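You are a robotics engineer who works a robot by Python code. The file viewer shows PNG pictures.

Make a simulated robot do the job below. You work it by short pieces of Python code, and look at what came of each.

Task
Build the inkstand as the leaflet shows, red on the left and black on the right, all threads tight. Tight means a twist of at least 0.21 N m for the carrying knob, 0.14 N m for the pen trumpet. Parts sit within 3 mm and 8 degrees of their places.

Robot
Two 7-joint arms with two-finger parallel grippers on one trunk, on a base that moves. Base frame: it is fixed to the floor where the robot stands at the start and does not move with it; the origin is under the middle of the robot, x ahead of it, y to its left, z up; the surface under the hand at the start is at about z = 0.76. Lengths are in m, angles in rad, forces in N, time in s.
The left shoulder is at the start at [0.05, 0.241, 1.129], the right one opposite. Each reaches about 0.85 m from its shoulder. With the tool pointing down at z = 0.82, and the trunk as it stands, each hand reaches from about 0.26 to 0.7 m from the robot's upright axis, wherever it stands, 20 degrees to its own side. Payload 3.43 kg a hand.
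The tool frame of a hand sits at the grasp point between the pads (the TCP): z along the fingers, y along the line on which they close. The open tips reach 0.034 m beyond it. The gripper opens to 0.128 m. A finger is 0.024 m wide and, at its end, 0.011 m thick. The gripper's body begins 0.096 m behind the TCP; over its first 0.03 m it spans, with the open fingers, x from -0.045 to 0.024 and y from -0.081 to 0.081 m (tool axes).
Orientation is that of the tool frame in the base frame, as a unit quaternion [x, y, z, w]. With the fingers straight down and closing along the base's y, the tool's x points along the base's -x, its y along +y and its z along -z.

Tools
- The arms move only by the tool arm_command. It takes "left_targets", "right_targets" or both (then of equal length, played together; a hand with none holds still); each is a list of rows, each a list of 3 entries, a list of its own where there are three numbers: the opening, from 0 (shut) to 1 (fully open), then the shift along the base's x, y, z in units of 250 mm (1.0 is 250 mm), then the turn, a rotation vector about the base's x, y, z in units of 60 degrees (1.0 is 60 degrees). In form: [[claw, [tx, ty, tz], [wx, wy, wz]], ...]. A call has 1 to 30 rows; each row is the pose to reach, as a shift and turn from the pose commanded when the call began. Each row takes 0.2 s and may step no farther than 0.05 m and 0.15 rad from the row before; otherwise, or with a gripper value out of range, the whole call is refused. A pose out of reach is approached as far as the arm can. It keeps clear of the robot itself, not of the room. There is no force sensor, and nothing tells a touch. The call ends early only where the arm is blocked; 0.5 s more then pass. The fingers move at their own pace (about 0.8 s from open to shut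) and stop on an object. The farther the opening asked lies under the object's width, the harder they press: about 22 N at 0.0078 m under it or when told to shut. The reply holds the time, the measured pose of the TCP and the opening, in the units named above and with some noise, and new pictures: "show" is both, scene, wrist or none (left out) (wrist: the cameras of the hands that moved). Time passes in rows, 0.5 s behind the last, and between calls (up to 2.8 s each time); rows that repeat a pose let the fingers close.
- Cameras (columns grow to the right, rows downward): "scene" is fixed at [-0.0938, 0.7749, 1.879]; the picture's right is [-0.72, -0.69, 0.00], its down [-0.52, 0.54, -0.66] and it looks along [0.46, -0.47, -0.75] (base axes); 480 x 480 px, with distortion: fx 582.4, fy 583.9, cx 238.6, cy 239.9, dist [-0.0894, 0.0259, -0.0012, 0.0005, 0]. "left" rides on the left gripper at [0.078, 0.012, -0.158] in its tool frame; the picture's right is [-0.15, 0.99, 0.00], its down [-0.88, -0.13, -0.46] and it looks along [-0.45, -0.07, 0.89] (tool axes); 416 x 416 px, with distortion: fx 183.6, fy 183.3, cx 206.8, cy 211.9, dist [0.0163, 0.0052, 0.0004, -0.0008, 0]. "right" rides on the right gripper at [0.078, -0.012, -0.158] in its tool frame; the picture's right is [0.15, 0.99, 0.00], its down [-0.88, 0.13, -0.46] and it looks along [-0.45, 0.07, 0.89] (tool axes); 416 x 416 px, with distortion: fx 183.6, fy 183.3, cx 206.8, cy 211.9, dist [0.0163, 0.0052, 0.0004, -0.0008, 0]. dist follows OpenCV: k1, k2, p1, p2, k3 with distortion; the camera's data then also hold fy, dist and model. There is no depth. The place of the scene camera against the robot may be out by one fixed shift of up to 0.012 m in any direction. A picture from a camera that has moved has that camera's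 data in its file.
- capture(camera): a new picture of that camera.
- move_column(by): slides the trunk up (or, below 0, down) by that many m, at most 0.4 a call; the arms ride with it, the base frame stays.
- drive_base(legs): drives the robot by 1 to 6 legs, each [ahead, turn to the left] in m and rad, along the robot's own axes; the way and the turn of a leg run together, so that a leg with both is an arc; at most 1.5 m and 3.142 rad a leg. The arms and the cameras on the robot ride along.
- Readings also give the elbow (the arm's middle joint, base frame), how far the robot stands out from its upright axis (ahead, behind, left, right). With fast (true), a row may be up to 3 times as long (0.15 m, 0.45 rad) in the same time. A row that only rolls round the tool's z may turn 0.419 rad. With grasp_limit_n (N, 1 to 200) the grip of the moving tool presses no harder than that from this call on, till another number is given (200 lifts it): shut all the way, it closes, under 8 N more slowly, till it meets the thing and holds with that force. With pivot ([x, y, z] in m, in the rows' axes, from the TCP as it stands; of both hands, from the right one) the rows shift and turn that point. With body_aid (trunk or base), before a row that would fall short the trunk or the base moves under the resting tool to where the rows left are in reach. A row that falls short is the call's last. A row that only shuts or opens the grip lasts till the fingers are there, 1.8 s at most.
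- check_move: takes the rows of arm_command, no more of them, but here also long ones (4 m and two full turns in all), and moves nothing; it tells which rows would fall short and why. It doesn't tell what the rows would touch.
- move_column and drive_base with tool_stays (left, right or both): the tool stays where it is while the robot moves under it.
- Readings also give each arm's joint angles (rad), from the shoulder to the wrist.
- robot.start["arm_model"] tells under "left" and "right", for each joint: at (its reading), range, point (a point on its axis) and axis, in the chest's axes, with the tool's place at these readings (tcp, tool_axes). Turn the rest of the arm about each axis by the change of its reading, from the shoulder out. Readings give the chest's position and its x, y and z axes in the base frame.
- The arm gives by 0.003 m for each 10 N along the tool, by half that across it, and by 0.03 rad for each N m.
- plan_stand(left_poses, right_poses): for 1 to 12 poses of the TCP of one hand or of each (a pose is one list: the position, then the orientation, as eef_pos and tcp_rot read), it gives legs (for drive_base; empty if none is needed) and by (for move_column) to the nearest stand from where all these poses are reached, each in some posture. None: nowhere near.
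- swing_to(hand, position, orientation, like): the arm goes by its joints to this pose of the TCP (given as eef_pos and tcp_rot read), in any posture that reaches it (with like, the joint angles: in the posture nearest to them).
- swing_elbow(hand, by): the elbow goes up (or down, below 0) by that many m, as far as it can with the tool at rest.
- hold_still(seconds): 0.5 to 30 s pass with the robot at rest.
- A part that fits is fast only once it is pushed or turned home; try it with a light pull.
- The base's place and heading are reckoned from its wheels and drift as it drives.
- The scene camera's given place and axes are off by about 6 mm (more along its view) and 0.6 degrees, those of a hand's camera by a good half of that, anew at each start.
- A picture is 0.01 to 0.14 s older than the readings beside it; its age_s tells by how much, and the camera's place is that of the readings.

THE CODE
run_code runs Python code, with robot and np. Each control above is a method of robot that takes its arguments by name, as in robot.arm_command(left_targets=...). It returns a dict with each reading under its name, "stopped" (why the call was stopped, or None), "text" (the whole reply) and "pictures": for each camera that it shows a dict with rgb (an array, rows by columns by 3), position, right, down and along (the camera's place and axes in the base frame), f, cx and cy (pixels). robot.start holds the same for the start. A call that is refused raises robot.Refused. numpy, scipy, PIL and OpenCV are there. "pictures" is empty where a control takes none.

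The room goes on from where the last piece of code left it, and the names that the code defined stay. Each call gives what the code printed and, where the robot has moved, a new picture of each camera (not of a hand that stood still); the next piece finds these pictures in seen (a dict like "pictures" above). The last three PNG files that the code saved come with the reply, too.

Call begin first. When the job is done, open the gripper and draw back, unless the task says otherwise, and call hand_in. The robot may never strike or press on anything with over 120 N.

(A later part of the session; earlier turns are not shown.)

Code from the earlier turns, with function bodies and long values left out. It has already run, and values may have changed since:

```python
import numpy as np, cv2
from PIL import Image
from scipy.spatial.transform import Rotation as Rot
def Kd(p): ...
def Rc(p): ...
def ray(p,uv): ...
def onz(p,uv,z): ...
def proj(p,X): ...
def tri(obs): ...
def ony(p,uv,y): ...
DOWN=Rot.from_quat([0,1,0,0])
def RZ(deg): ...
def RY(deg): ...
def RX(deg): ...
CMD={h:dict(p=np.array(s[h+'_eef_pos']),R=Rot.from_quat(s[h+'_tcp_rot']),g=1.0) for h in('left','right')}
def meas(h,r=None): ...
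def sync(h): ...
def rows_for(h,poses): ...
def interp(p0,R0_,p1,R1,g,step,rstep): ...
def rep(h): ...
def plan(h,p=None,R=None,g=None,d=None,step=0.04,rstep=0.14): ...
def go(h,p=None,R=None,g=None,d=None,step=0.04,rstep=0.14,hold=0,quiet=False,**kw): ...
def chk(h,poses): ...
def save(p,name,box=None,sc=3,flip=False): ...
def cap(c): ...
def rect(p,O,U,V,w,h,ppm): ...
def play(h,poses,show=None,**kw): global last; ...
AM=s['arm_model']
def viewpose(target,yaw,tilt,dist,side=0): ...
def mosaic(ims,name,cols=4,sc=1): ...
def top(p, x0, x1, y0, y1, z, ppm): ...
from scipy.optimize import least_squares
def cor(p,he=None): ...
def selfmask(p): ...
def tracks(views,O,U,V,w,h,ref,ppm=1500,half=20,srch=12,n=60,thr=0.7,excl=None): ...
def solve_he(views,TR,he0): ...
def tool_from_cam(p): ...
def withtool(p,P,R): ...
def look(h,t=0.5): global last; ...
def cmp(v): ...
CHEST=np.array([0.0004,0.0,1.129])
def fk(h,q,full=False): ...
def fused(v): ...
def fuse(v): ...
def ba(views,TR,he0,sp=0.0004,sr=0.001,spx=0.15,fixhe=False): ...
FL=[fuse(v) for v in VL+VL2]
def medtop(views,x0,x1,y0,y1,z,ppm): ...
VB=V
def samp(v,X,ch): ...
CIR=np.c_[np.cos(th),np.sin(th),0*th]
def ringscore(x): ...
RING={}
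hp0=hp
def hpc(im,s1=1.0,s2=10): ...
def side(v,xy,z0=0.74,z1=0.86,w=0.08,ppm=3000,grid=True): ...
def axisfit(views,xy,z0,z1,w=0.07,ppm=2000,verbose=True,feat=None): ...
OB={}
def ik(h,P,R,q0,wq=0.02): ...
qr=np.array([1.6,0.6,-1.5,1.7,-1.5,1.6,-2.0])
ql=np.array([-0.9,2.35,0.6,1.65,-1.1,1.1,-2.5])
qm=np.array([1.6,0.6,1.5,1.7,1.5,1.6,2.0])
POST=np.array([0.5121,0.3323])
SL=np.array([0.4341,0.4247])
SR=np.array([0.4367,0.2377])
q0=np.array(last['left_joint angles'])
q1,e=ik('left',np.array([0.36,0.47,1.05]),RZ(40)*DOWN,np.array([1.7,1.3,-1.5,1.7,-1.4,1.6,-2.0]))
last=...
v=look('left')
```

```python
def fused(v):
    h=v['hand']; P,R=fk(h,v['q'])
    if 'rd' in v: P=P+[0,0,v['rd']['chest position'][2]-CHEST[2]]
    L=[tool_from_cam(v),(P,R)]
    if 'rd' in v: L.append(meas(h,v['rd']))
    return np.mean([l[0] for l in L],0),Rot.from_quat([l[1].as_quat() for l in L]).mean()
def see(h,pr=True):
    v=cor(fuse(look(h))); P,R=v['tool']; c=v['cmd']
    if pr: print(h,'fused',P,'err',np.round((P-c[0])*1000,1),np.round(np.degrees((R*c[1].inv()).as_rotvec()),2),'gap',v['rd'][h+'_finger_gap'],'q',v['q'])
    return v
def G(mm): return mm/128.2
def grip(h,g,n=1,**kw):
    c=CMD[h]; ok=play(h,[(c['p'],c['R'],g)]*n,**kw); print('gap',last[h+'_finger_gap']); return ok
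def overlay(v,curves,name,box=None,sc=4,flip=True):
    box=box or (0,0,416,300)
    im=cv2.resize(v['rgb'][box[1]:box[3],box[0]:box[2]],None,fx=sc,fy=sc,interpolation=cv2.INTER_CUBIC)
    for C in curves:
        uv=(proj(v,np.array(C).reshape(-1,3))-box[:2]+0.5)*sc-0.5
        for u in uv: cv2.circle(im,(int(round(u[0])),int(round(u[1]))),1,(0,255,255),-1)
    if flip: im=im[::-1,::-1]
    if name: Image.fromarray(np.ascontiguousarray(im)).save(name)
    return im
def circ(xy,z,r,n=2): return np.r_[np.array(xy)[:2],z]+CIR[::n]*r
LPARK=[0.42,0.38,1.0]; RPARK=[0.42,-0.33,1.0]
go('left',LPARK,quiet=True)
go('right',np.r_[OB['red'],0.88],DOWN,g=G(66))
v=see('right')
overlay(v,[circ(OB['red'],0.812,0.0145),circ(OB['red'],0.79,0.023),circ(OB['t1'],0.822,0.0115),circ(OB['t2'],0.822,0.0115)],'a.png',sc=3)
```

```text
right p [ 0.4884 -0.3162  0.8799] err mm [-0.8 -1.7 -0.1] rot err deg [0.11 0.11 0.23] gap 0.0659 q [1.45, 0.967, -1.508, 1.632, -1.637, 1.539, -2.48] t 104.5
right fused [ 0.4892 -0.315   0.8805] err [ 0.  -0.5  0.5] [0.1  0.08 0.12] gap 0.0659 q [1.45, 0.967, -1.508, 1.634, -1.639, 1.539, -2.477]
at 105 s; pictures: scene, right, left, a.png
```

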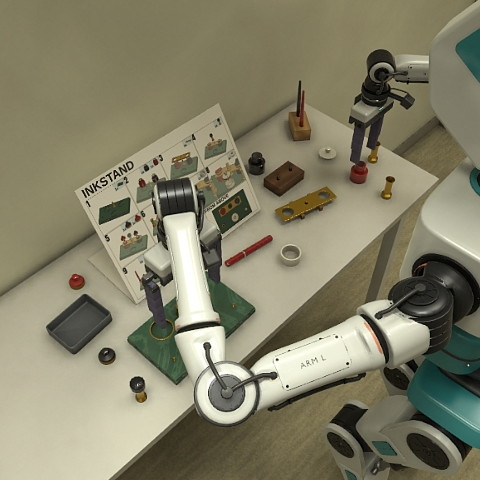

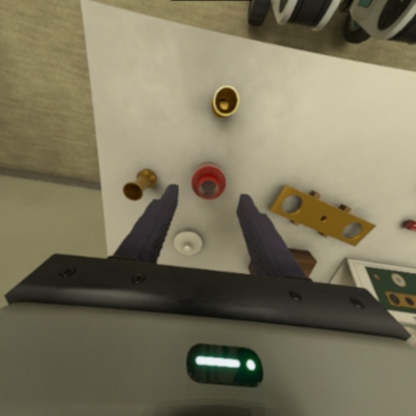

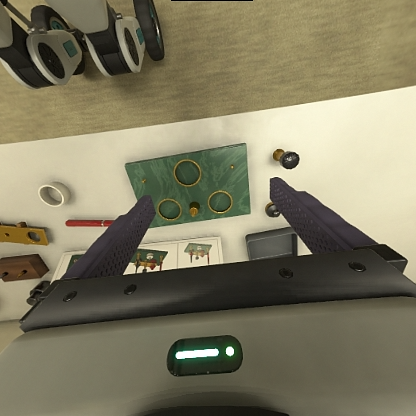

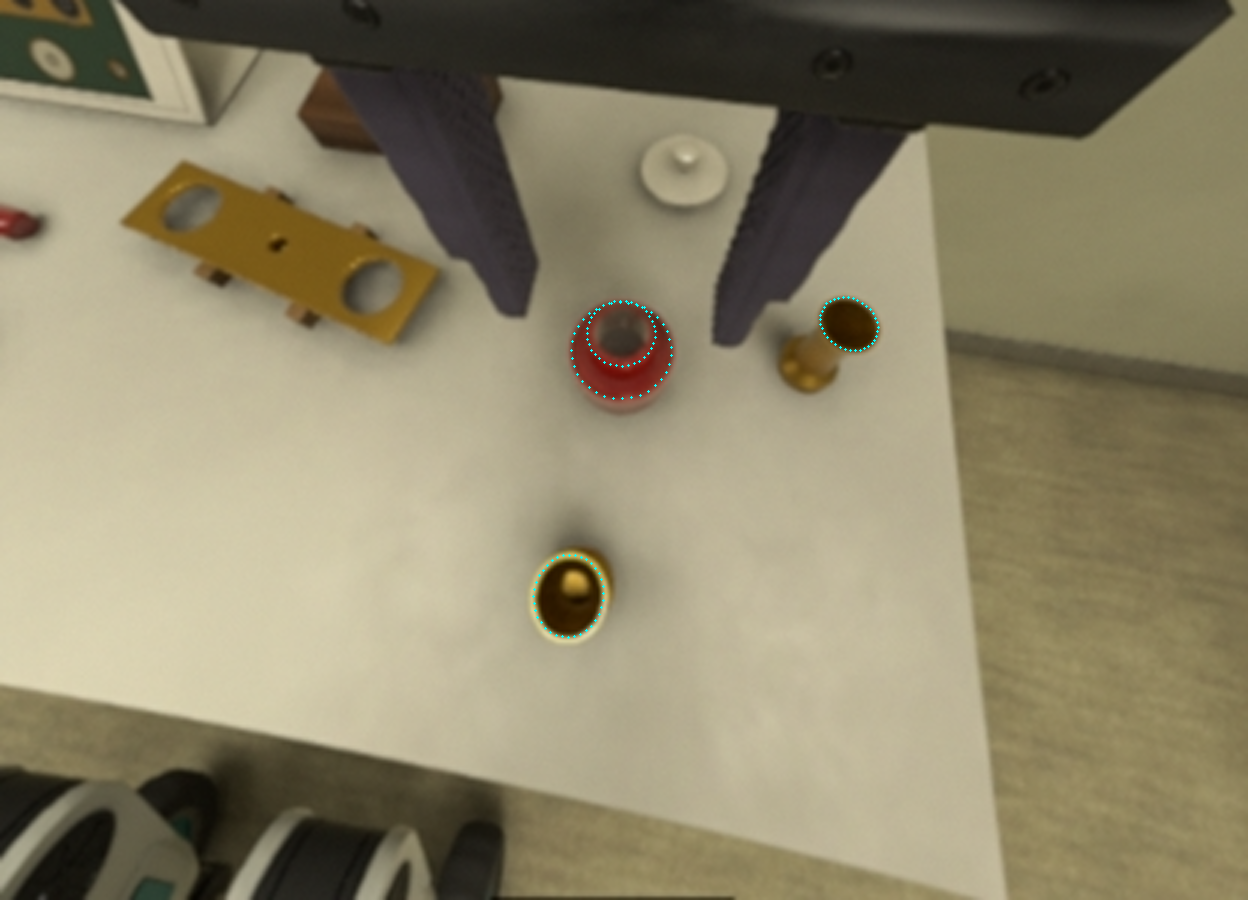

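```python
go('right',np.r_[OB['red'],0.802],step=0.02)
v=see('right')
grip('right',G(50)); grip('right',0)
v2=see('right')
go('right',d=[0,0,0.08],step=0.015)
v3=see('right')
mosaic([x['rgb'][100:300,110:310][::-1,::-1] for x in(v,v2,v3)],'a.png',cols=3,sc=3)
```

```text
right p [ 0.4893 -0.3167  0.8025] err mm [ 0.1 -2.2  0.5] rot err deg [0.   0.11 0.11] gap 0.0659 q [1.312, 0.93, -1.555, 1.569, -1.724, 1.381, -2.492] t 106.1
right fused [ 0.4897 -0.3148  0.8029] err [ 0.5 -0.3  0.9] [0.12 0.05 0.06] gap 0.0659 q [1.312, 0.932, -1.553, 1.571, -1.724, 1.381, -2.492]
gap 0.0495
gap 0.0462
right fused [ 0.4897 -0.3148  0.8029] err [ 0.5 -0.3  0.9] [0.06 0.07 0.06] gap 0.0462 q [1.312, 0.932, -1.553, 1.571, -1.724, 1.382, -2.492]
right p [ 0.4895 -0.3145  0.882 ] err mm [0.3 0.  0. ] rot err deg [0. 0. 0.] gap 0.0462 q [1.452, 0.967, -1.506, 1.634, -1.639, 1.541, -2.477] t 110.8
right fused [ 0.4899 -0.3141  0.8824] err [0.8 0.5 0.4] [0.1  0.07 0.1 ] gap 0.0462 q [1.452, 0.965, -1.506, 1.634, -1.639, 1.541, -2.477]
at 111 s; pictures: scene, right, a.png
```

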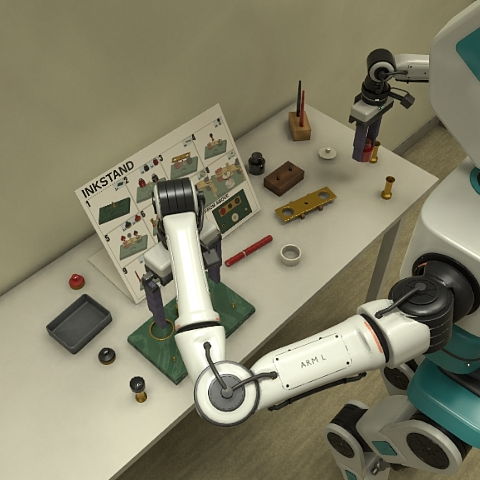

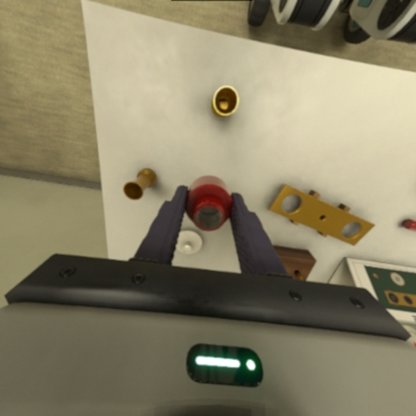

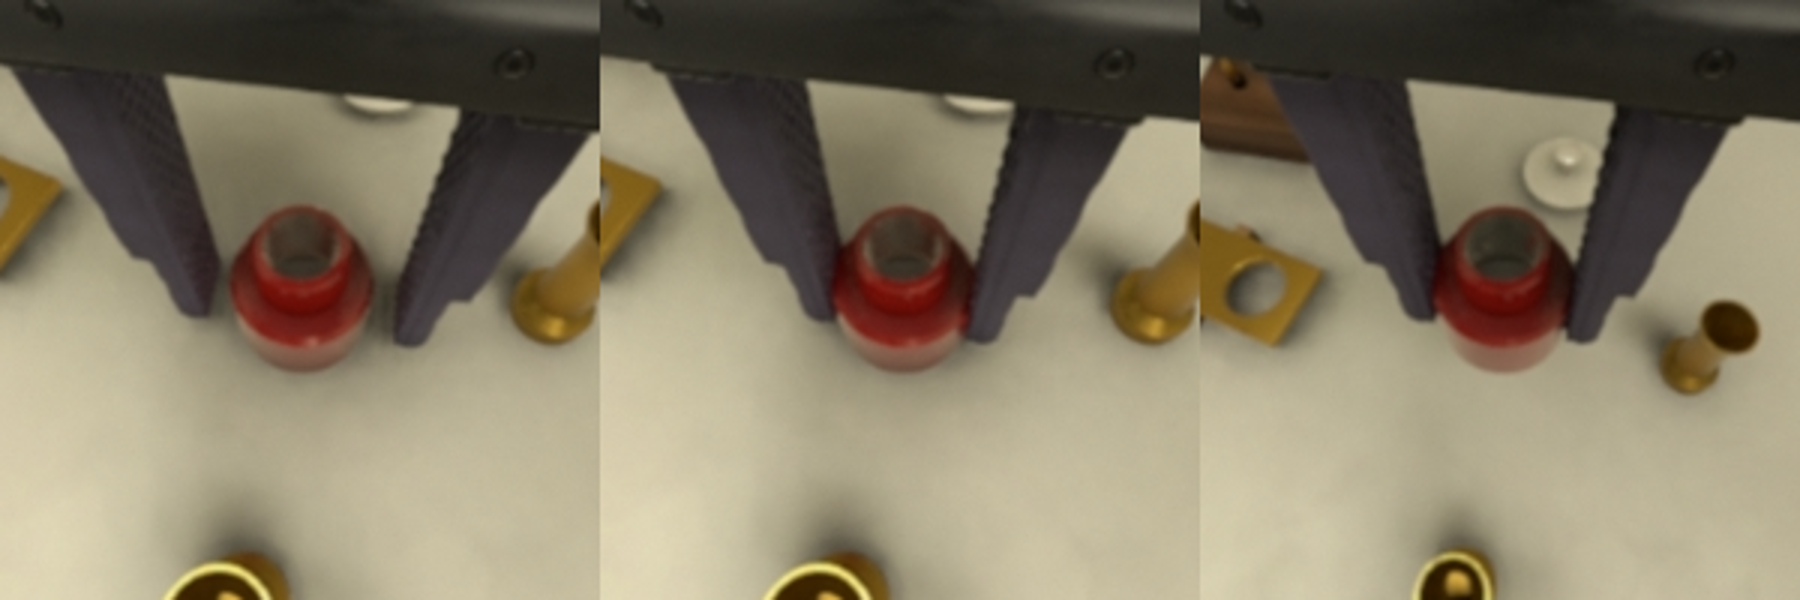

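```python
H1=np.array([0.42,-0.04]); H2=np.array([0.42,-0.125])
go('right',np.r_[H1,0.88],step=0.025)
go('right',np.r_[H1,0.808],step=0.02); v=see('right')
go('right',np.r_[H1,0.802],step=0.003); v=see('right')
grip('right',G(52));grip('right',G(66))
go('right',d=[0,0,0.10],step=0.025)
v=see('right')
overlay(v,[circ(H1,0.812,0.0145),circ(H1,0.79,0.023)],'a.png',sc=3)
RB=RZ(8)*RY(-30)*DOWN
PB=np.r_[OB['black'],0.778]-RB.apply([0,0,0.018])
ps=plan('right',PB-RB.apply([0,0,0.1]),RB); chk('right',[ps[-1],(PB,RB,0.5)]);print(PB)
```

```text
right p [ 0.4213 -0.0417  0.882 ] err mm [ 1.3 -1.7  2. ] rot err deg [0. 0. 0.] gap 0.0462 q [1.443, 0.361, -1.532, 1.749, -1.688, 1.585, -1.758] t 114.1
right p [ 0.4189 -0.0398  0.8085] err mm [-1.1  0.2  0.5] rot err deg [0.11 0.11 0.11] gap 0.0462 q [1.33, 0.349, -1.621, 1.691, -1.812, 1.468, -1.782] t 115.3
right fused [ 0.4194 -0.0399  0.8088] err [-0.6  0.1  0.8] [0.07 0.13 0.06] gap 0.0462 q [1.33, 0.349, -1.62, 1.693, -1.81, 1.47, -1.782]
right p [ 0.4199 -0.0411  0.8018] err mm [-0.1 -1.1 -0.2] rot err deg [0.   0.11 0.11] gap 0.0462 q [1.321, 0.346, -1.627, 1.684, -1.82, 1.459, -1.784] t 116.5
right fused [ 0.4203 -0.0407  0.8025] err [ 0.3 -0.7  0.5] [0.   0.08 0.03] gap 0.0462 q [1.321, 0.347, -1.627, 1.684, -1.82, 1.459, -1.784]
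gap 0.0519
gap 0.0659
right p [ 0.4208 -0.04    0.9014] err mm [ 0.8  0.  -0.6] rot err deg [0.11 0.   0.11] gap 0.0659 q [1.478, 0.36, -1.504, 1.754, -1.649, 1.618, -1.754] t 119.8
right fused [ 0.4204 -0.0402  0.9018] err [ 0.4 -0.2 -0.2] [0.04 0.11 0.07] gap 0.0659 q [1.477, 0.36, -1.504, 1.751, -1.649, 1.618, -1.756]
every row is in reach
[ 0.709  -0.1492  0.7936]
at 120 s; pictures: scene, right, a.png
```

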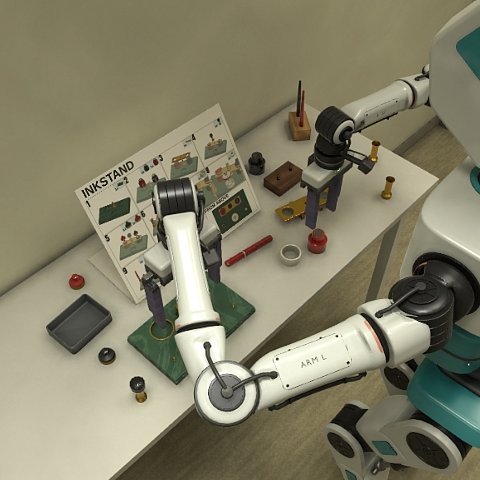

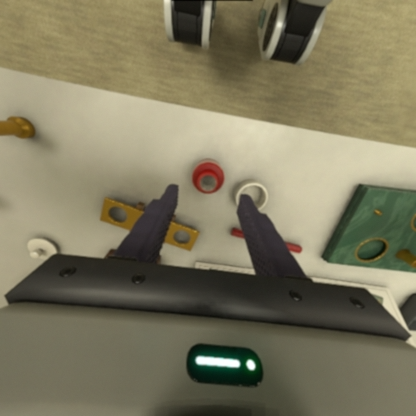

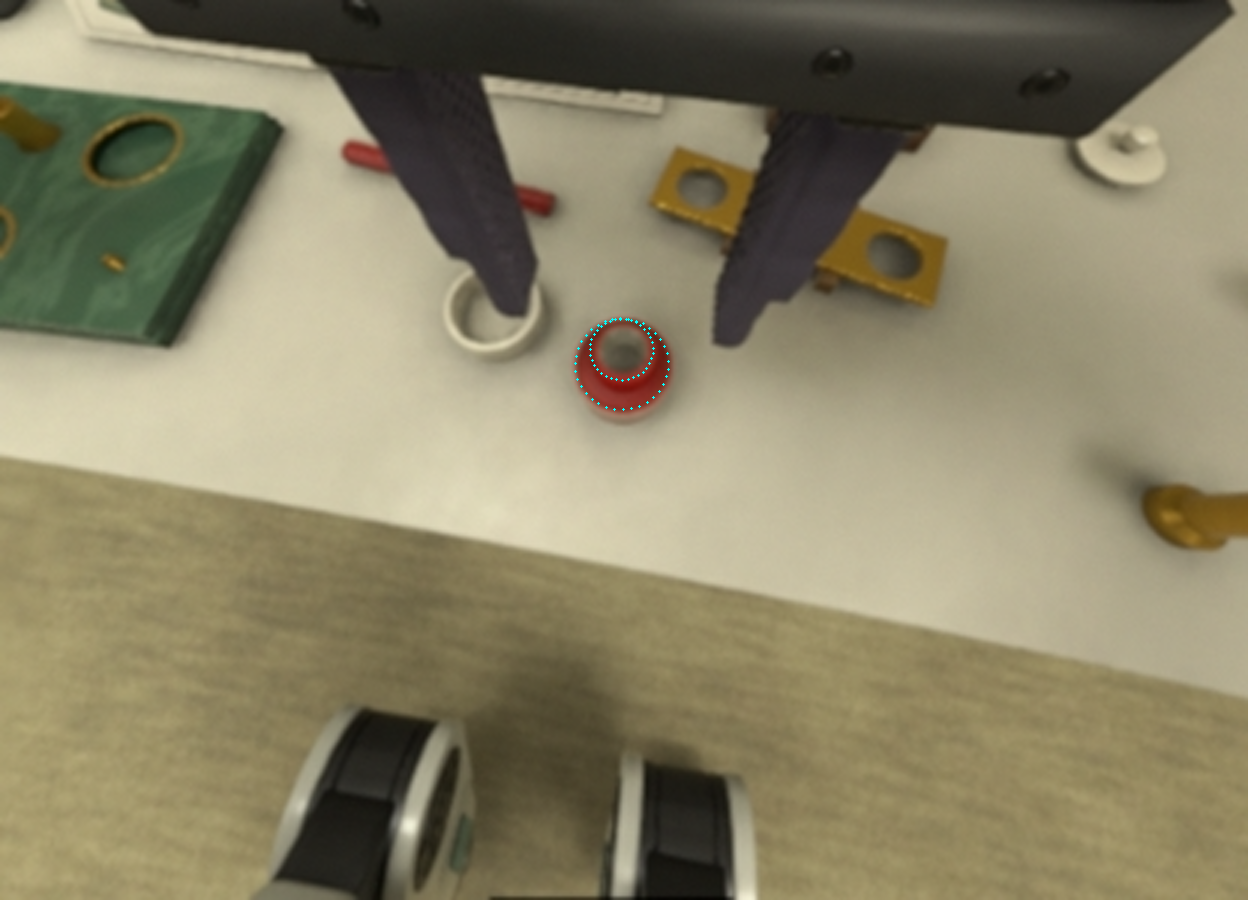

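```python
RB=RZ(0)*RY(-30)*DOWN
PB=np.r_[OB['black'],0.786]-RB.apply([0,0,0.018])
chk('right',[(PB+[0,0,0.08],RB,0.5),(PB,RB,0.5)])
go('right',[0.6,-0.16,0.92],RB)
go('right',PB+[0,0,0.08],step=0.03)
v=see('right')
overlay(v,[circ(OB['black'],0.812,0.0145),circ(OB['black'],0.79,0.023),circ(OB['black'],0.76,0.023)],'a.png',sc=3)
```

```text
every row is in reach
right p [ 0.5993 -0.1603  0.9203] err mm [-0.7 -0.3  0.3] rot err deg [ 0.14 -0.02 -0.08] gap 0.0659 q [1.499, 0.632, -1.557, 1.667, -2.094, 1.292, -2.033] t 122.0
right p [ 0.7076 -0.1479  0.8831] err mm [-1.3  0.   1.5] rot err deg [0.11 0.09 0.03] gap 0.0659 q [1.44, 0.33, -1.552, 1.016, -2.026, 1.096, -2.351] t 123.2
right fused [ 0.7084 -0.1484  0.8824] err [-0.5 -0.5  0.8] [ 0.09 -0.11 -0.09] gap 0.0659 q [1.44, 0.332, -1.552, 1.018, -2.03, 1.093, -2.347]
at 124 s; pictures: scene, right, a.png
```

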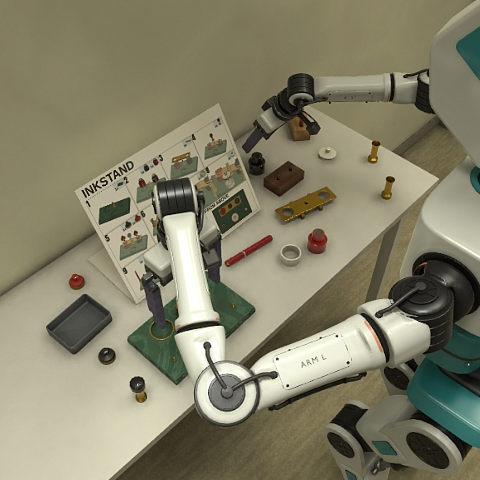

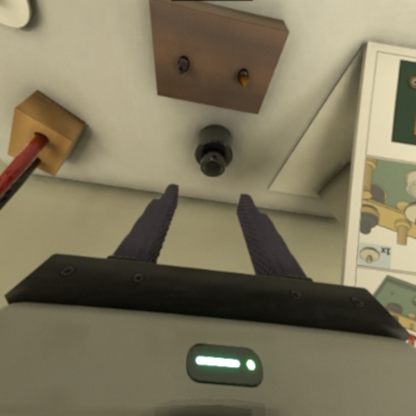

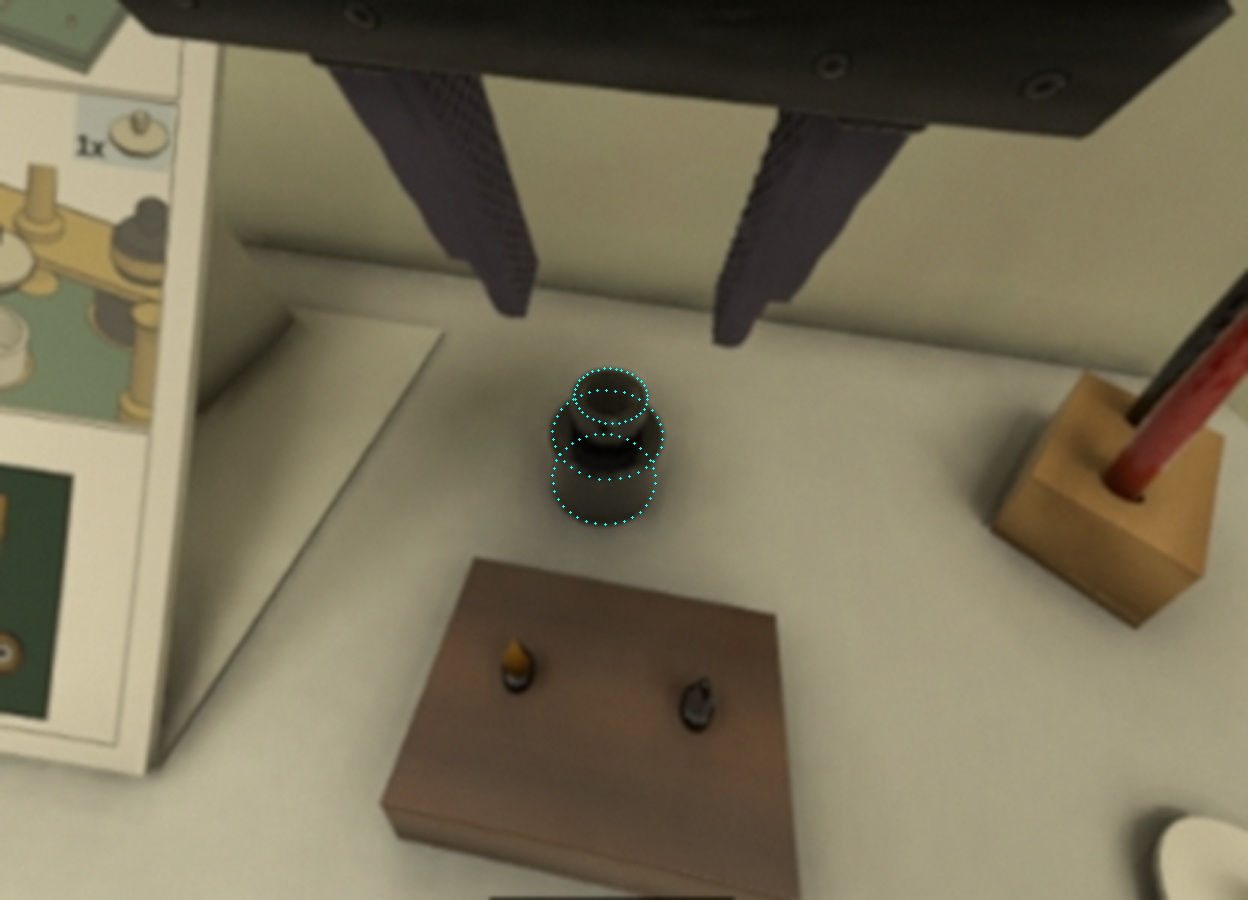

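```python
off=PB[:2]-OB['black']
chk('right',[(np.r_[H2+off,0.88],RB,0.5),(np.r_[H2+off,PB[2]],RB,0.5)])
go('right',PB,step=0.015)
v=see('right')
grip('right',G(50)); grip('right',0)
v2=see('right')
go('right',d=[0,0,0.085],step=0.015)
v3=see('right')
mosaic([x['rgb'][100:300,110:310][::-1,::-1] for x in(v,v2,v3)],'a.png',cols=3,sc=3)
```

```text
every row is in reach
right p [ 0.7098 -0.1482  0.8011] err mm [ 0.9 -0.3 -0.5] rot err deg [ 0.14 -0.13 -0.08] gap 0.0659 q [1.316, 0.271, -1.593, 0.885, -2.079, 0.942, -2.349] t 125.2
right fused [ 0.7093 -0.1477  0.8018] err [0.3 0.2 0.2] [ 0.15 -0.07 -0.03] gap 0.0659 q [1.316, 0.272, -1.593, 0.887, -2.079, 0.942, -2.349]
gap 0.0501
gap 0.0466
right fused [ 0.7095 -0.1479  0.8023] err [0.6 0.  0.7] [ 0.08 -0.1  -0.09] gap 0.0466 q [1.318, 0.272, -1.593, 0.887, -2.08, 0.944, -2.347]
right p [ 0.7093 -0.1486  0.8862] err mm [ 0.4 -0.7 -0.4] rot err deg [ 0.14 -0.13 -0.08] gap 0.0466 q [1.452, 0.33, -1.559, 1.016, -2.018, 1.098, -2.349] t 129.7
right fused [ 0.7094 -0.1487  0.8865] err [ 0.5 -0.8 -0.1] [ 0.08 -0.09 -0.1 ] gap 0.0466 q [1.452, 0.33, -1.559, 1.016, -2.018, 1.098, -2.349]
at 130 s; pictures: scene, right, a.png
```

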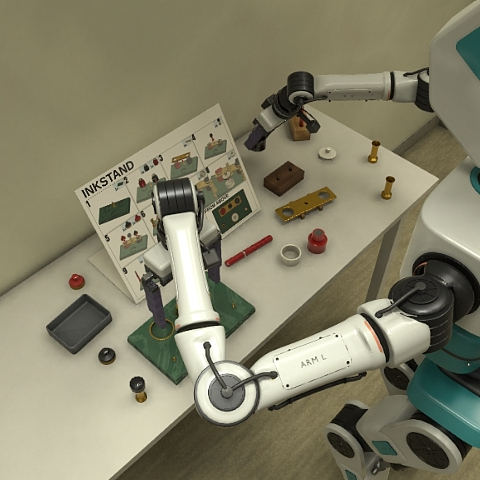

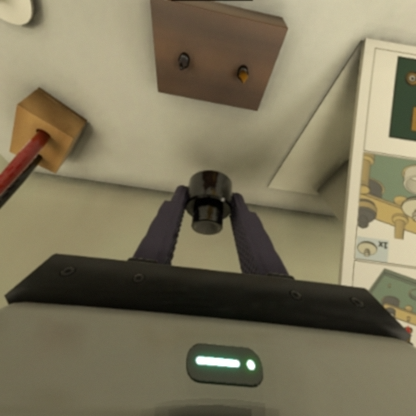

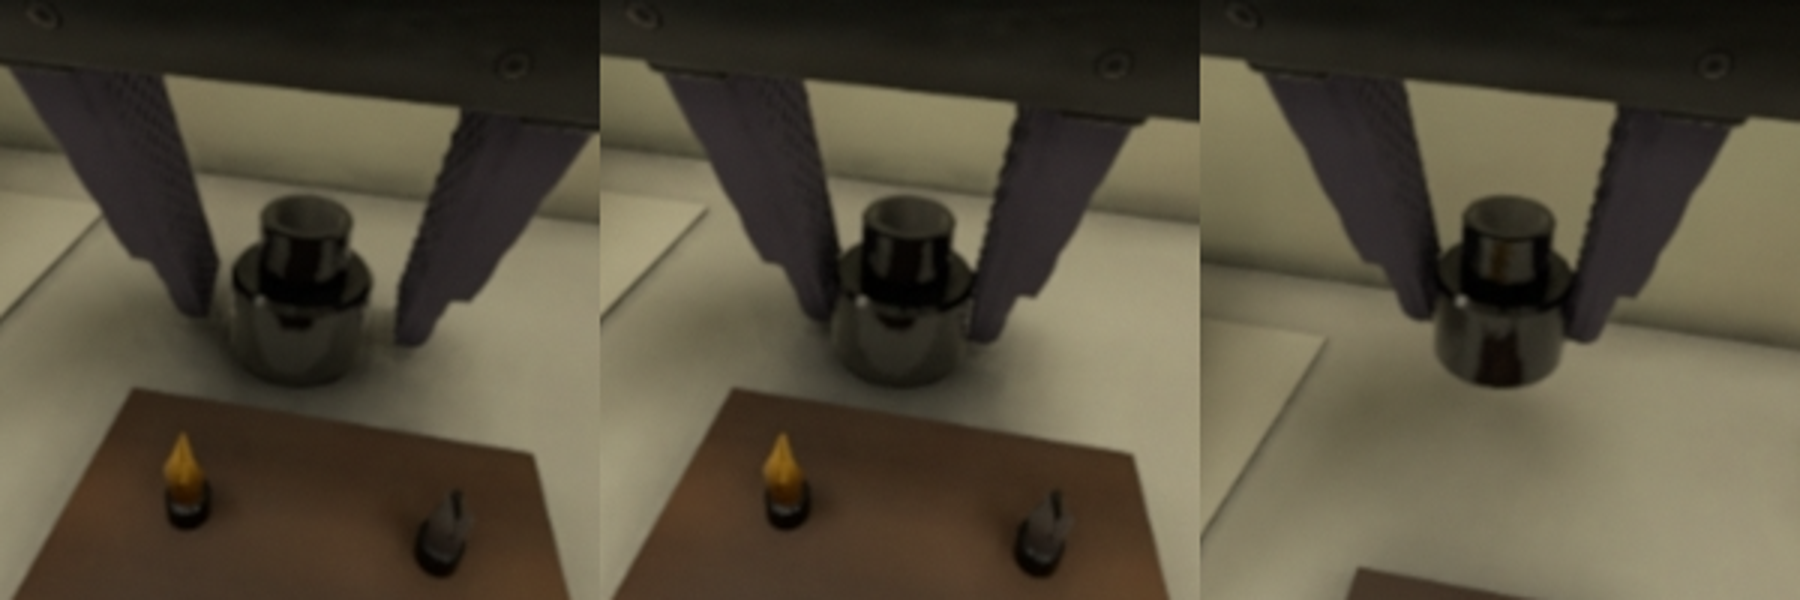

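```python
H2=np.array([0.42,-0.14])
go('right',np.r_[H2+off,0.886],step=0.025)
go('right',np.r_[H2+off,PB[2]+0.006],step=0.02); v=see('right')
go('right',np.r_[H2+off,PB[2]],step=0.003); v=see('right')
grip('right',G(52));grip('right',G(66))
go('right',d=[0,0,0.10],step=0.025)
v=see('right')
overlay(v,[circ(H2,0.812,0.0145),circ(H2,0.79,0.023),circ(H1,0.812,0.0145)],'a.png',sc=3)
go('right',[0.45,-0.36,1.0],DOWN)
```

```text
right p [ 0.4111 -0.1407  0.8869] err mm [ 0.1 -0.7  0.9] rot err deg [ 0.03 -0.13 -0.11] gap 0.0466 q [1.407, 0.761, -1.653, 2.356, -2.318, 1.543, -1.511] t 133.0
right p [ 0.4112 -0.1411  0.8087] err mm [ 0.2 -1.1  1.1] rot err deg [ 0.14  0.09 -0.08] gap 0.0466 q [1.248, 0.738, -1.782, 2.255, -2.564, 1.431, -1.475] t 134.4
right fused [ 0.4111 -0.1407  0.8088] err [ 0.1 -0.7  1.2] [ 0.07 -0.08 -0.04] gap 0.0466 q [1.248, 0.738, -1.782, 2.257, -2.562, 1.431, -1.475]
right p [ 0.411  -0.1406  0.8018] err mm [ 0.  -0.6  0.2] rot err deg [ 0.03 -0.13 -0.11] gap 0.0466 q [1.237, 0.733, -1.789, 2.246, -2.58, 1.424, -1.47] t 135.7
right fused [ 0.4116 -0.1401  0.8026] err [ 0.6 -0.1  1. ] [ 0.03 -0.11 -0.09] gap 0.0466 q [1.237, 0.733, -1.789, 2.244, -2.578, 1.424, -1.471]
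gap 0.0518
gap 0.0659
right p [ 0.4115 -0.1409  0.902 ] err mm [ 0.5 -0.9  0.4] rot err deg [ 0.03 -0.13 -0.11] gap 0.0659 q [1.456, 0.761, -1.632, 2.372, -2.255, 1.56, -1.511] t 139.1
right fused [ 0.4113 -0.1402  0.9025] err [ 0.3 -0.2  1. ] [ 0.08 -0.11 -0.11] gap 0.0659 q [1.456, 0.761, -1.632, 2.372, -2.255, 1.56, -1.511]
right p [ 0.4497 -0.3613  1.0016] err mm [-0.3 -1.3  1.6] rot err deg [0.34 0.23 0.11] gap 0.0659 q [1.667, 1.129, -1.419, 1.724, -1.485, 1.799, -2.532] t 141.4
at 141 s; pictures: scene, right, a.png
```

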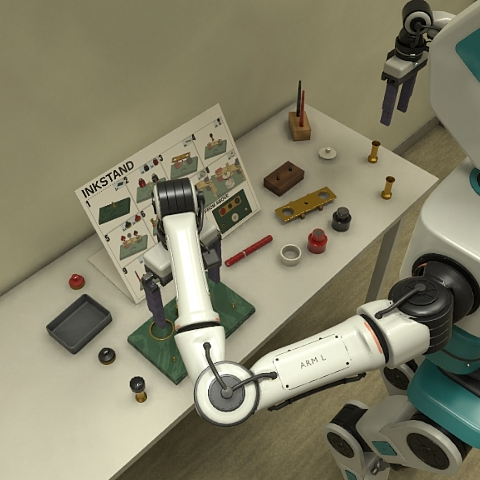

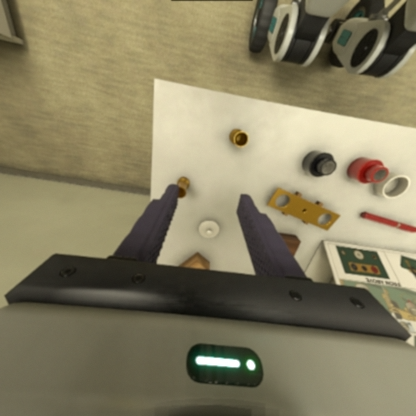

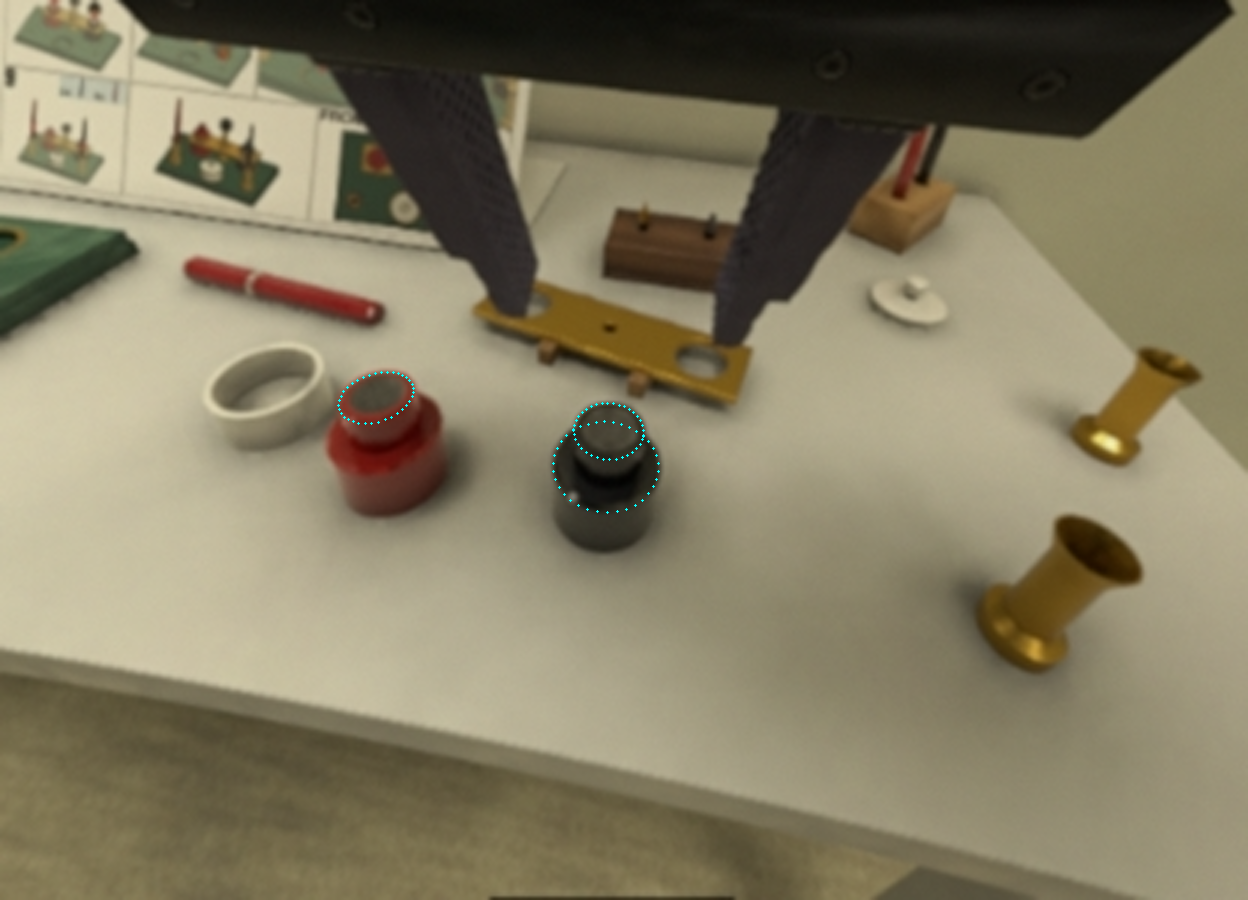

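```python
ZB=0.7819
MP=2000; MX0,MX1,MY0,MY1=0.385,0.57,0.195,0.47
MAP=medtop(VB,MX0,MX1,MY0,MY1,ZB,MP); MAPH=hp0(MAP,1.2,8)
BC=np.array([0.4742,0.3317]); BYAW=np.degrees(np.arctan2(RING['R'][0]-RING['L'][0],RING['L'][1]-RING['R'][1])); print('base yaw',BYAW)
def map2w(x,y): return np.array([MX1-y/MP,MY1-x/MP,ZB])
HALF=18
mm_=np.zeros(MAPH.shape,np.uint8); mm_[28:-28,28:-28]=1
cv2.circle(mm_,(int((MY1-POST[1])*MP),int((MX1-POST[0])*MP)),int(0.028*MP),0,-1)
for S_ in(SL,SR): cv2.circle(mm_,(int((MY1-S_[1])*MP),int((MX1-S_[0])*MP)),int(0.014*MP),0,-1)
inb=np.zeros_like(mm_); cv2.rectangle(inb,(int((MY1-0.454)*MP)+HALF,int((MX1-0.551)*MP)+HALF),(int((MY1-0.21)*MP)-HALF,int((MX1-0.402)*MP)-HALF),1,-1)
MF=cv2.goodFeaturesToTrack(MAPH,220,0.002,12,mask=mm_*inb,blockSize=15).reshape(-1,2).astype(int); print(len(MF))
def shiftview(v,x):
    # move the tool by x[:3] and turn it by x[3:] about the TCP
    P,R=v['tool']; dR=Rot.from_rotvec(x[3:]); q=dict(v)
    q['position']=P+x[:3]+dR.apply(v['position']-P)
    for k in('right','down','along'): q[k]=dR.apply(v[k])
    q['tool']=(P+x[:3],dR*R); return q
def loc(v,pr=True,excl=(),sr=0.0008,syaw=0.005,srch0=9):
    v0=v; x=np.zeros(6)
    for it in range(2):
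        im=hp0(top(v,MX0,MX1,MY0,MY1,ZB,MP),1.2,8); srch=srch0 if it==0 else 3; X=[];U=[]
        im=cv2.copyMakeBorder(im,20,20,20,20,cv2.BORDER_CONSTANT,value=0)
        for a,b in MF:
            Xw=map2w(a,b)
            if any(np.linalg.norm(Xw[:2]-np.array(c)[:2])<r for c,r in excl): continue
            T=MAPH[b-HALF:b+HALF+1,a-HALF:a+HALF+1]
            c=cv2.matchTemplate(im[b+20-HALF-srch:b+20+HALF+srch+1,a+20-HALF-srch:a+20+HALF+srch+1],T,cv2.TM_CCOEFF_NORMED)
            j,k=np.unravel_index(c.argmax(),c.shape)
            if c[j,k]<0.7 or min(j,k)==0 or max(j,k)==2*srch: continue
            dx=0.5*(c[j,k-1]-c[j,k+1])/(c[j,k-1]-2*c[j,k]+c[j,k+1]);dy=0.5*(c[j-1,k]-c[j+1,k])/(c[j-1,k]-2*c[j,k]+c[j+1,k])
            X.append(Xw);U.append(proj(v,map2w(a+k-srch+dx,b+j-srch+dy)))
        X=np.array(X);U=np.array(U)
        if len(X)<8: print('loc failed',len(X)); return v0
        so=least_squares(lambda x:np.r_[(proj(shiftview(v0,x),X)-U).ravel()/0.3,x[3:5]/sr,x[5]/syaw,x[2]/0.001],x,loss='soft_l1',x_scale=1e-3); x=so.x
        v=shiftview(v0,x)
    if pr: print('loc n',len(X),'res px',round(np.median(np.abs(so.fun[:-4]))*0.3,2),'shift mm',np.round(x[:3]*1000,2),'deg',np.round(np.degrees(x[3:]),2),'tool',v['tool'][0])
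    return v
for i in(0,5,14,20): loc(cor(FL[i]))
go('left',[0.42,0.1,0.92],DOWN,g=G(64))
go('left',np.r_[H1,0.86],step=0.03)
v=see('left')
overlay(v,[circ(H1,0.812,0.0145),circ(H1,0.79,0.023),circ(H2,0.812,0.0145)],'a.png',box=(80,100,320,260),sc=6)
```

```text
base yaw 0.9030692544640255
220
loc n 211 res px 0.06 shift mm [ 0.11  0.61 -0.26] deg [-0.01  0.   -0.06] tool [0.5215 0.3258 0.931 ]
loc n 179 res px 0.07 shift mm [ 0.34 -0.41 -0.89] deg [0.   0.01 0.04] tool [0.4653 0.3258 0.9014]
loc n 190 res px 0.05 shift mm [ 0.39  0.29 -0.17] deg [ 0.   -0.01  0.04] tool [0.4854 0.3256 0.8908]
loc n 190 res px 0.08 shift mm [-0.18 -0.11 -0.73] deg [-0.01  0.01 -0.05] tool [0.4854 0.3247 0.8911]
left p [0.4216 0.1007 0.9201] err mm [1.6 0.7 0.1] rot err deg [0.   0.46 0.11] gap 0.0642 q [1.372, 0.524, -1.33, 1.855, -1.691, 1.754, -1.84] t 143.4
left p [ 0.4192 -0.0417  0.8609] err mm [-0.8 -1.7  0.9] rot err deg [0.   0.46 0.11] gap 0.0642 q [1.314, 0.096, -1.454, 1.52, -1.824, 1.648, -1.74] t 145.1
left fused [ 0.4199 -0.0416  0.8613] err [-0.1 -1.6  1.3] [-0.29  0.31  0.1 ] gap 0.0642 q [1.314, 0.098, -1.452, 1.524, -1.824, 1.646, -1.738]
at 146 s; pictures: scene, left, a.png
```

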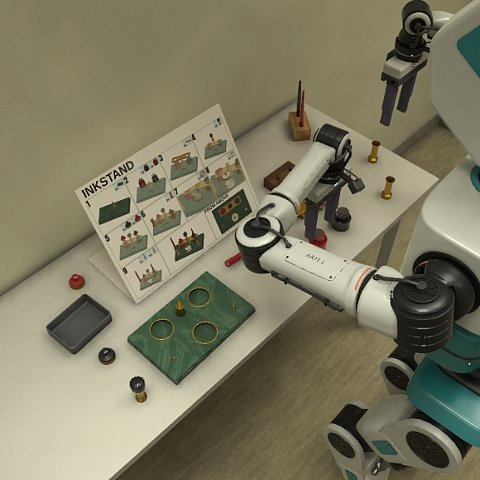

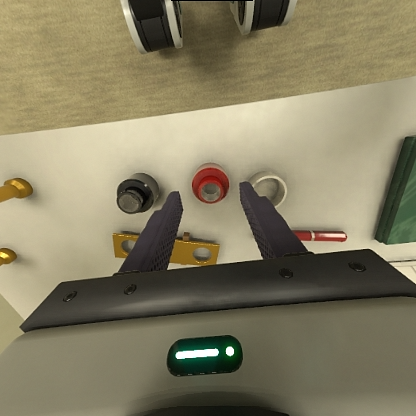

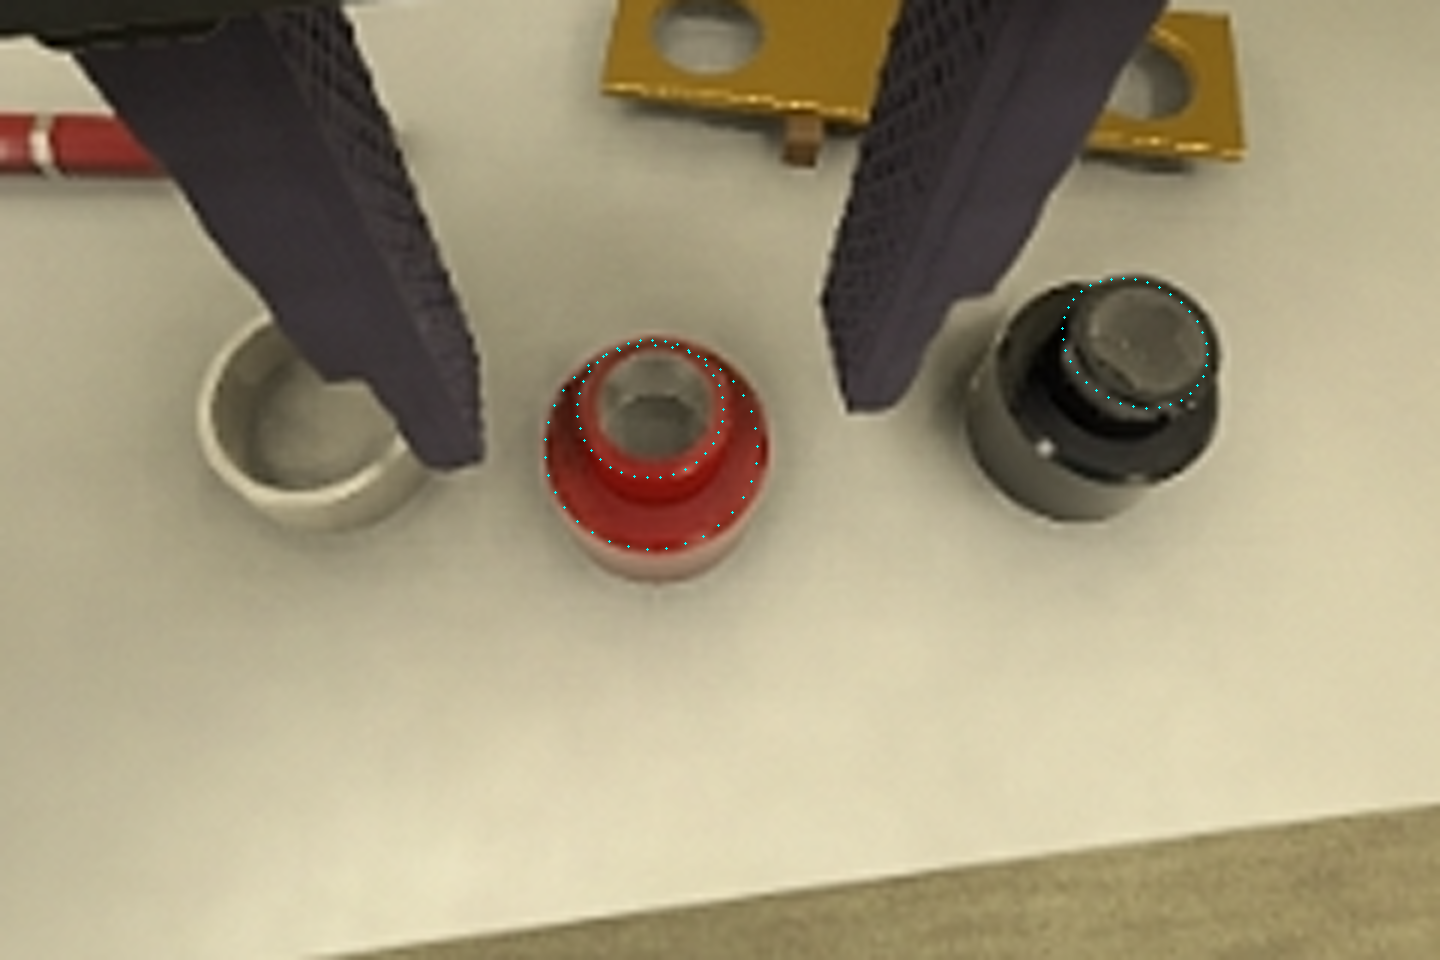

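```python
def prof_samples(prof,n=0.0005):
    prof=np.array(prof,float)/1000; Z=[];Rr=[]
    for (z0,r0),(z1,r1) in zip(prof[:-1],prof[1:]):
        k=max(2,int(abs(z1-z0)/n)+1); Z+=list(np.linspace(z0,z1,k));Rr+=list(np.linspace(r0,r1,k))
    return np.array(Z),np.array(Rr)
def sdist(o,D,c,Z,Rr,tilt=(0,0),zt=0):
    t=(c[2]+Z[None,:]-o[2])/D[:,2:3]
    dx=o[0]+t*D[:,0:1]-c[0]-tilt[0]*(Z-zt); dy=o[1]+t*D[:,1:2]-c[1]-tilt[1]*(Z-zt)
    return (np.hypot(dx,dy)-Rr).min(1)
def fingermask(v,grow=1.5):
    P,R=v['tool']; g=v['rd'][v['hand']+'_finger_gap']/2; m=np.zeros((416*2,416*2),np.uint8)
    for sg in(-1,1):
        for (z0,w0,t0),(z1,w1,t1) in(((0.034,0.010,0.011),(0.005,0.012,0.016)),((0.007,0.012,0.022),(-0.097,0.016,0.03))):
            X=[[sx*w,sg*(g+k*t),z] for z,w,t in((z0,w0,t0),(z1,w1,t1)) for sx in(-1,1) for k in(0,1)]
            uv=proj(v,P+R.apply(X)); cv2.fillConvexPoly(m,cv2.convexHull(np.round((uv+0.5)*2-0.5).astype(np.int32)),1)
    return cv2.dilate(m,np.ones((int(grow*4)+1,)*2,np.uint8))
def contour(v,c,Z,Rr,tilt=(0,0),zt=0):
    X=np.vstack([np.r_[c[:2],c[2]+z]+CIR[::6]*(Rr.max()+0.004) for z in(Z.min(),Z.max())]); uv=proj(v,X)
    lo=np.floor(uv.min(0))-2;hi=np.ceil(uv.max(0))+2; k=2
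    gu,gv=np.meshgrid(np.arange(lo[0],hi[0],1/k),np.arange(lo[1],hi[1],1/k))
    d=sdist(v['position'],ray(v,np.c_[gu.ravel(),gv.ravel()]),c,Z,Rr,tilt,zt).reshape(gu.shape)
    C=max(cv2.findContours((d<0).astype(np.uint8),cv2.RETR_EXTERNAL,cv2.CHAIN_APPROX_NONE)[0],key=len).reshape(-1,2)[::2]
    gy,gx=np.gradient(d); g=np.c_[gx[C[:,1],C[:,0]],gy[C[:,1],C[:,0]]]; gn=np.linalg.norm(g,axis=1)[:,None]+1e-12; N=g/gn
    return (C-N*d[C[:,1],C[:,0]][:,None]/gn)/k+lo,N
def edges(v,P,N,srch,minc=6):
    ts=np.arange(-srch-.5,srch+.51,0.25); S=P[:,None,:]+N[:,None,:]*ts[None,:,None]
    f=v['rgb'].astype(np.float32)
    I=cv2.remap(f,S[...,0].astype(np.float32),S[...,1].astype(np.float32),cv2.INTER_CUBIC)
    g=np.linalg.norm(I[:,4:]-I[:,:-4],axis=2); tt=ts[2:-2]; k=g.argmax(1); i=np.arange(len(P))
    ok=(k>0)&(k<len(tt)-1)&(g[i,k]>minc*3); k=np.clip(k,1,len(tt)-2)
    dk=0.5*(g[i,k-1]-g[i,k+1])/(g[i,k-1]-2*g[i,k]+g[i,k+1]-1e-9)
    E=P+N*(tt[k]+np.clip(dk,-1,1)*0.25)[:,None]
    fm=fingermask(v); pi=np.clip(np.round(P*2+0.5).astype(int),0,831); ok&=fm[pi[:,1],pi[:,0]]==0
    ok&=(P.min(1)>4)&(P[:,0]<411)&(P[:,1]<255)
    return E[ok]
def silfit(views,prof,c,free='xyr',name=None,sc=8,pr=True,srchs=(3,2,1.25),zt=0.0):
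    Z,Rr=prof_samples(prof); x=np.r_[c,0,0,0]; names='xyzrab'; fi=[names.index(k) for k in free]
    for sr_ in srchs:
        E=[edges(v,*contour(v,x[:3],Z,Rr+x[3],x[4:],zt),sr_) for v in views]; D=[ray(v,e) for v,e in zip(views,E)]
        def f(y):
            z=x.copy(); z[fi]=y
            return np.concatenate([sdist(v['position'],d,z[:3],Z,Rr+z[3],z[4:],zt) for v,d in zip(views,D)])*1000
        so=least_squares(f,x[fi],loss='cauchy',f_scale=0.3,x_scale=1e-3); x[fi]=so.x
    if pr: print('fit c',x[:3],'dr mm',round(x[3]*1000,2),'tilt deg',np.round(np.degrees(x[4:]),1),'res',round(np.median(np.abs(so.fun)),2),'n',len(so.fun))
    if name:
        ims=[]
        for v,e in zip(views,E):
            P,_=contour(v,x[:3],Z,Rr+x[3],x[4:],zt); cc=np.round((P.min(0)+P.max(0))/2).astype(int); hw=45
            im=cv2.getRectSubPix(v['rgb'],(2*hw+1,2*hw+1),(float(cc[0]),float(cc[1]))); im=cv2.resize(im,None,fx=sc,fy=sc,interpolation=cv2.INTER_CUBIC)
            for pts,col in((P,(0,255,255)),(e,(255,0,255))):
                for u in (pts-cc+hw+0.5)*sc-0.5: cv2.circle(im,(int(round(u[0])),int(round(u[1]))),1,col,-1)
            ims.append(im[::-1,::-1])
        mosaic(ims,name,cols=min(3,len(ims)))
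    return x
WELL=[(0,23.3),(30,23.3),(32,14.5),(52,14.5)]
va=v
go('left',R=RZ(25)*RY(-25)*DOWN,p=[0.45,-0.03,0.87]); vb=see('left')
x=silfit([va,vb],WELL,np.r_[H1,0.76],'xyzr','a.png')
mosaic([side(u,x[:2],0.74,0.84,0.07,6000)[0] for u in(va,vb)],'b.png',cols=2)
```

```text
left p [ 0.4505 -0.0296  0.8711] err mm [0.5 0.4 1.1] rot err deg [-0.36  0.07  0.02] gap 0.0642 q [1.372, 0.026, -1.595, 1.641, -2.161, 1.749, -1.121] t 147.1
left fused [ 0.451  -0.0303  0.8705] err [ 1.  -0.3  0.5] [-0.38  0.18 -0.08] gap 0.0642 q [1.372, 0.028, -1.595, 1.639, -2.159, 1.747, -1.122]
fit c [ 0.4195 -0.0408  0.7596] dr mm 0.78 tilt deg [0. 0.] res 0.33 n 238
at 148 s; pictures: scene, left, a.png, b.png
```

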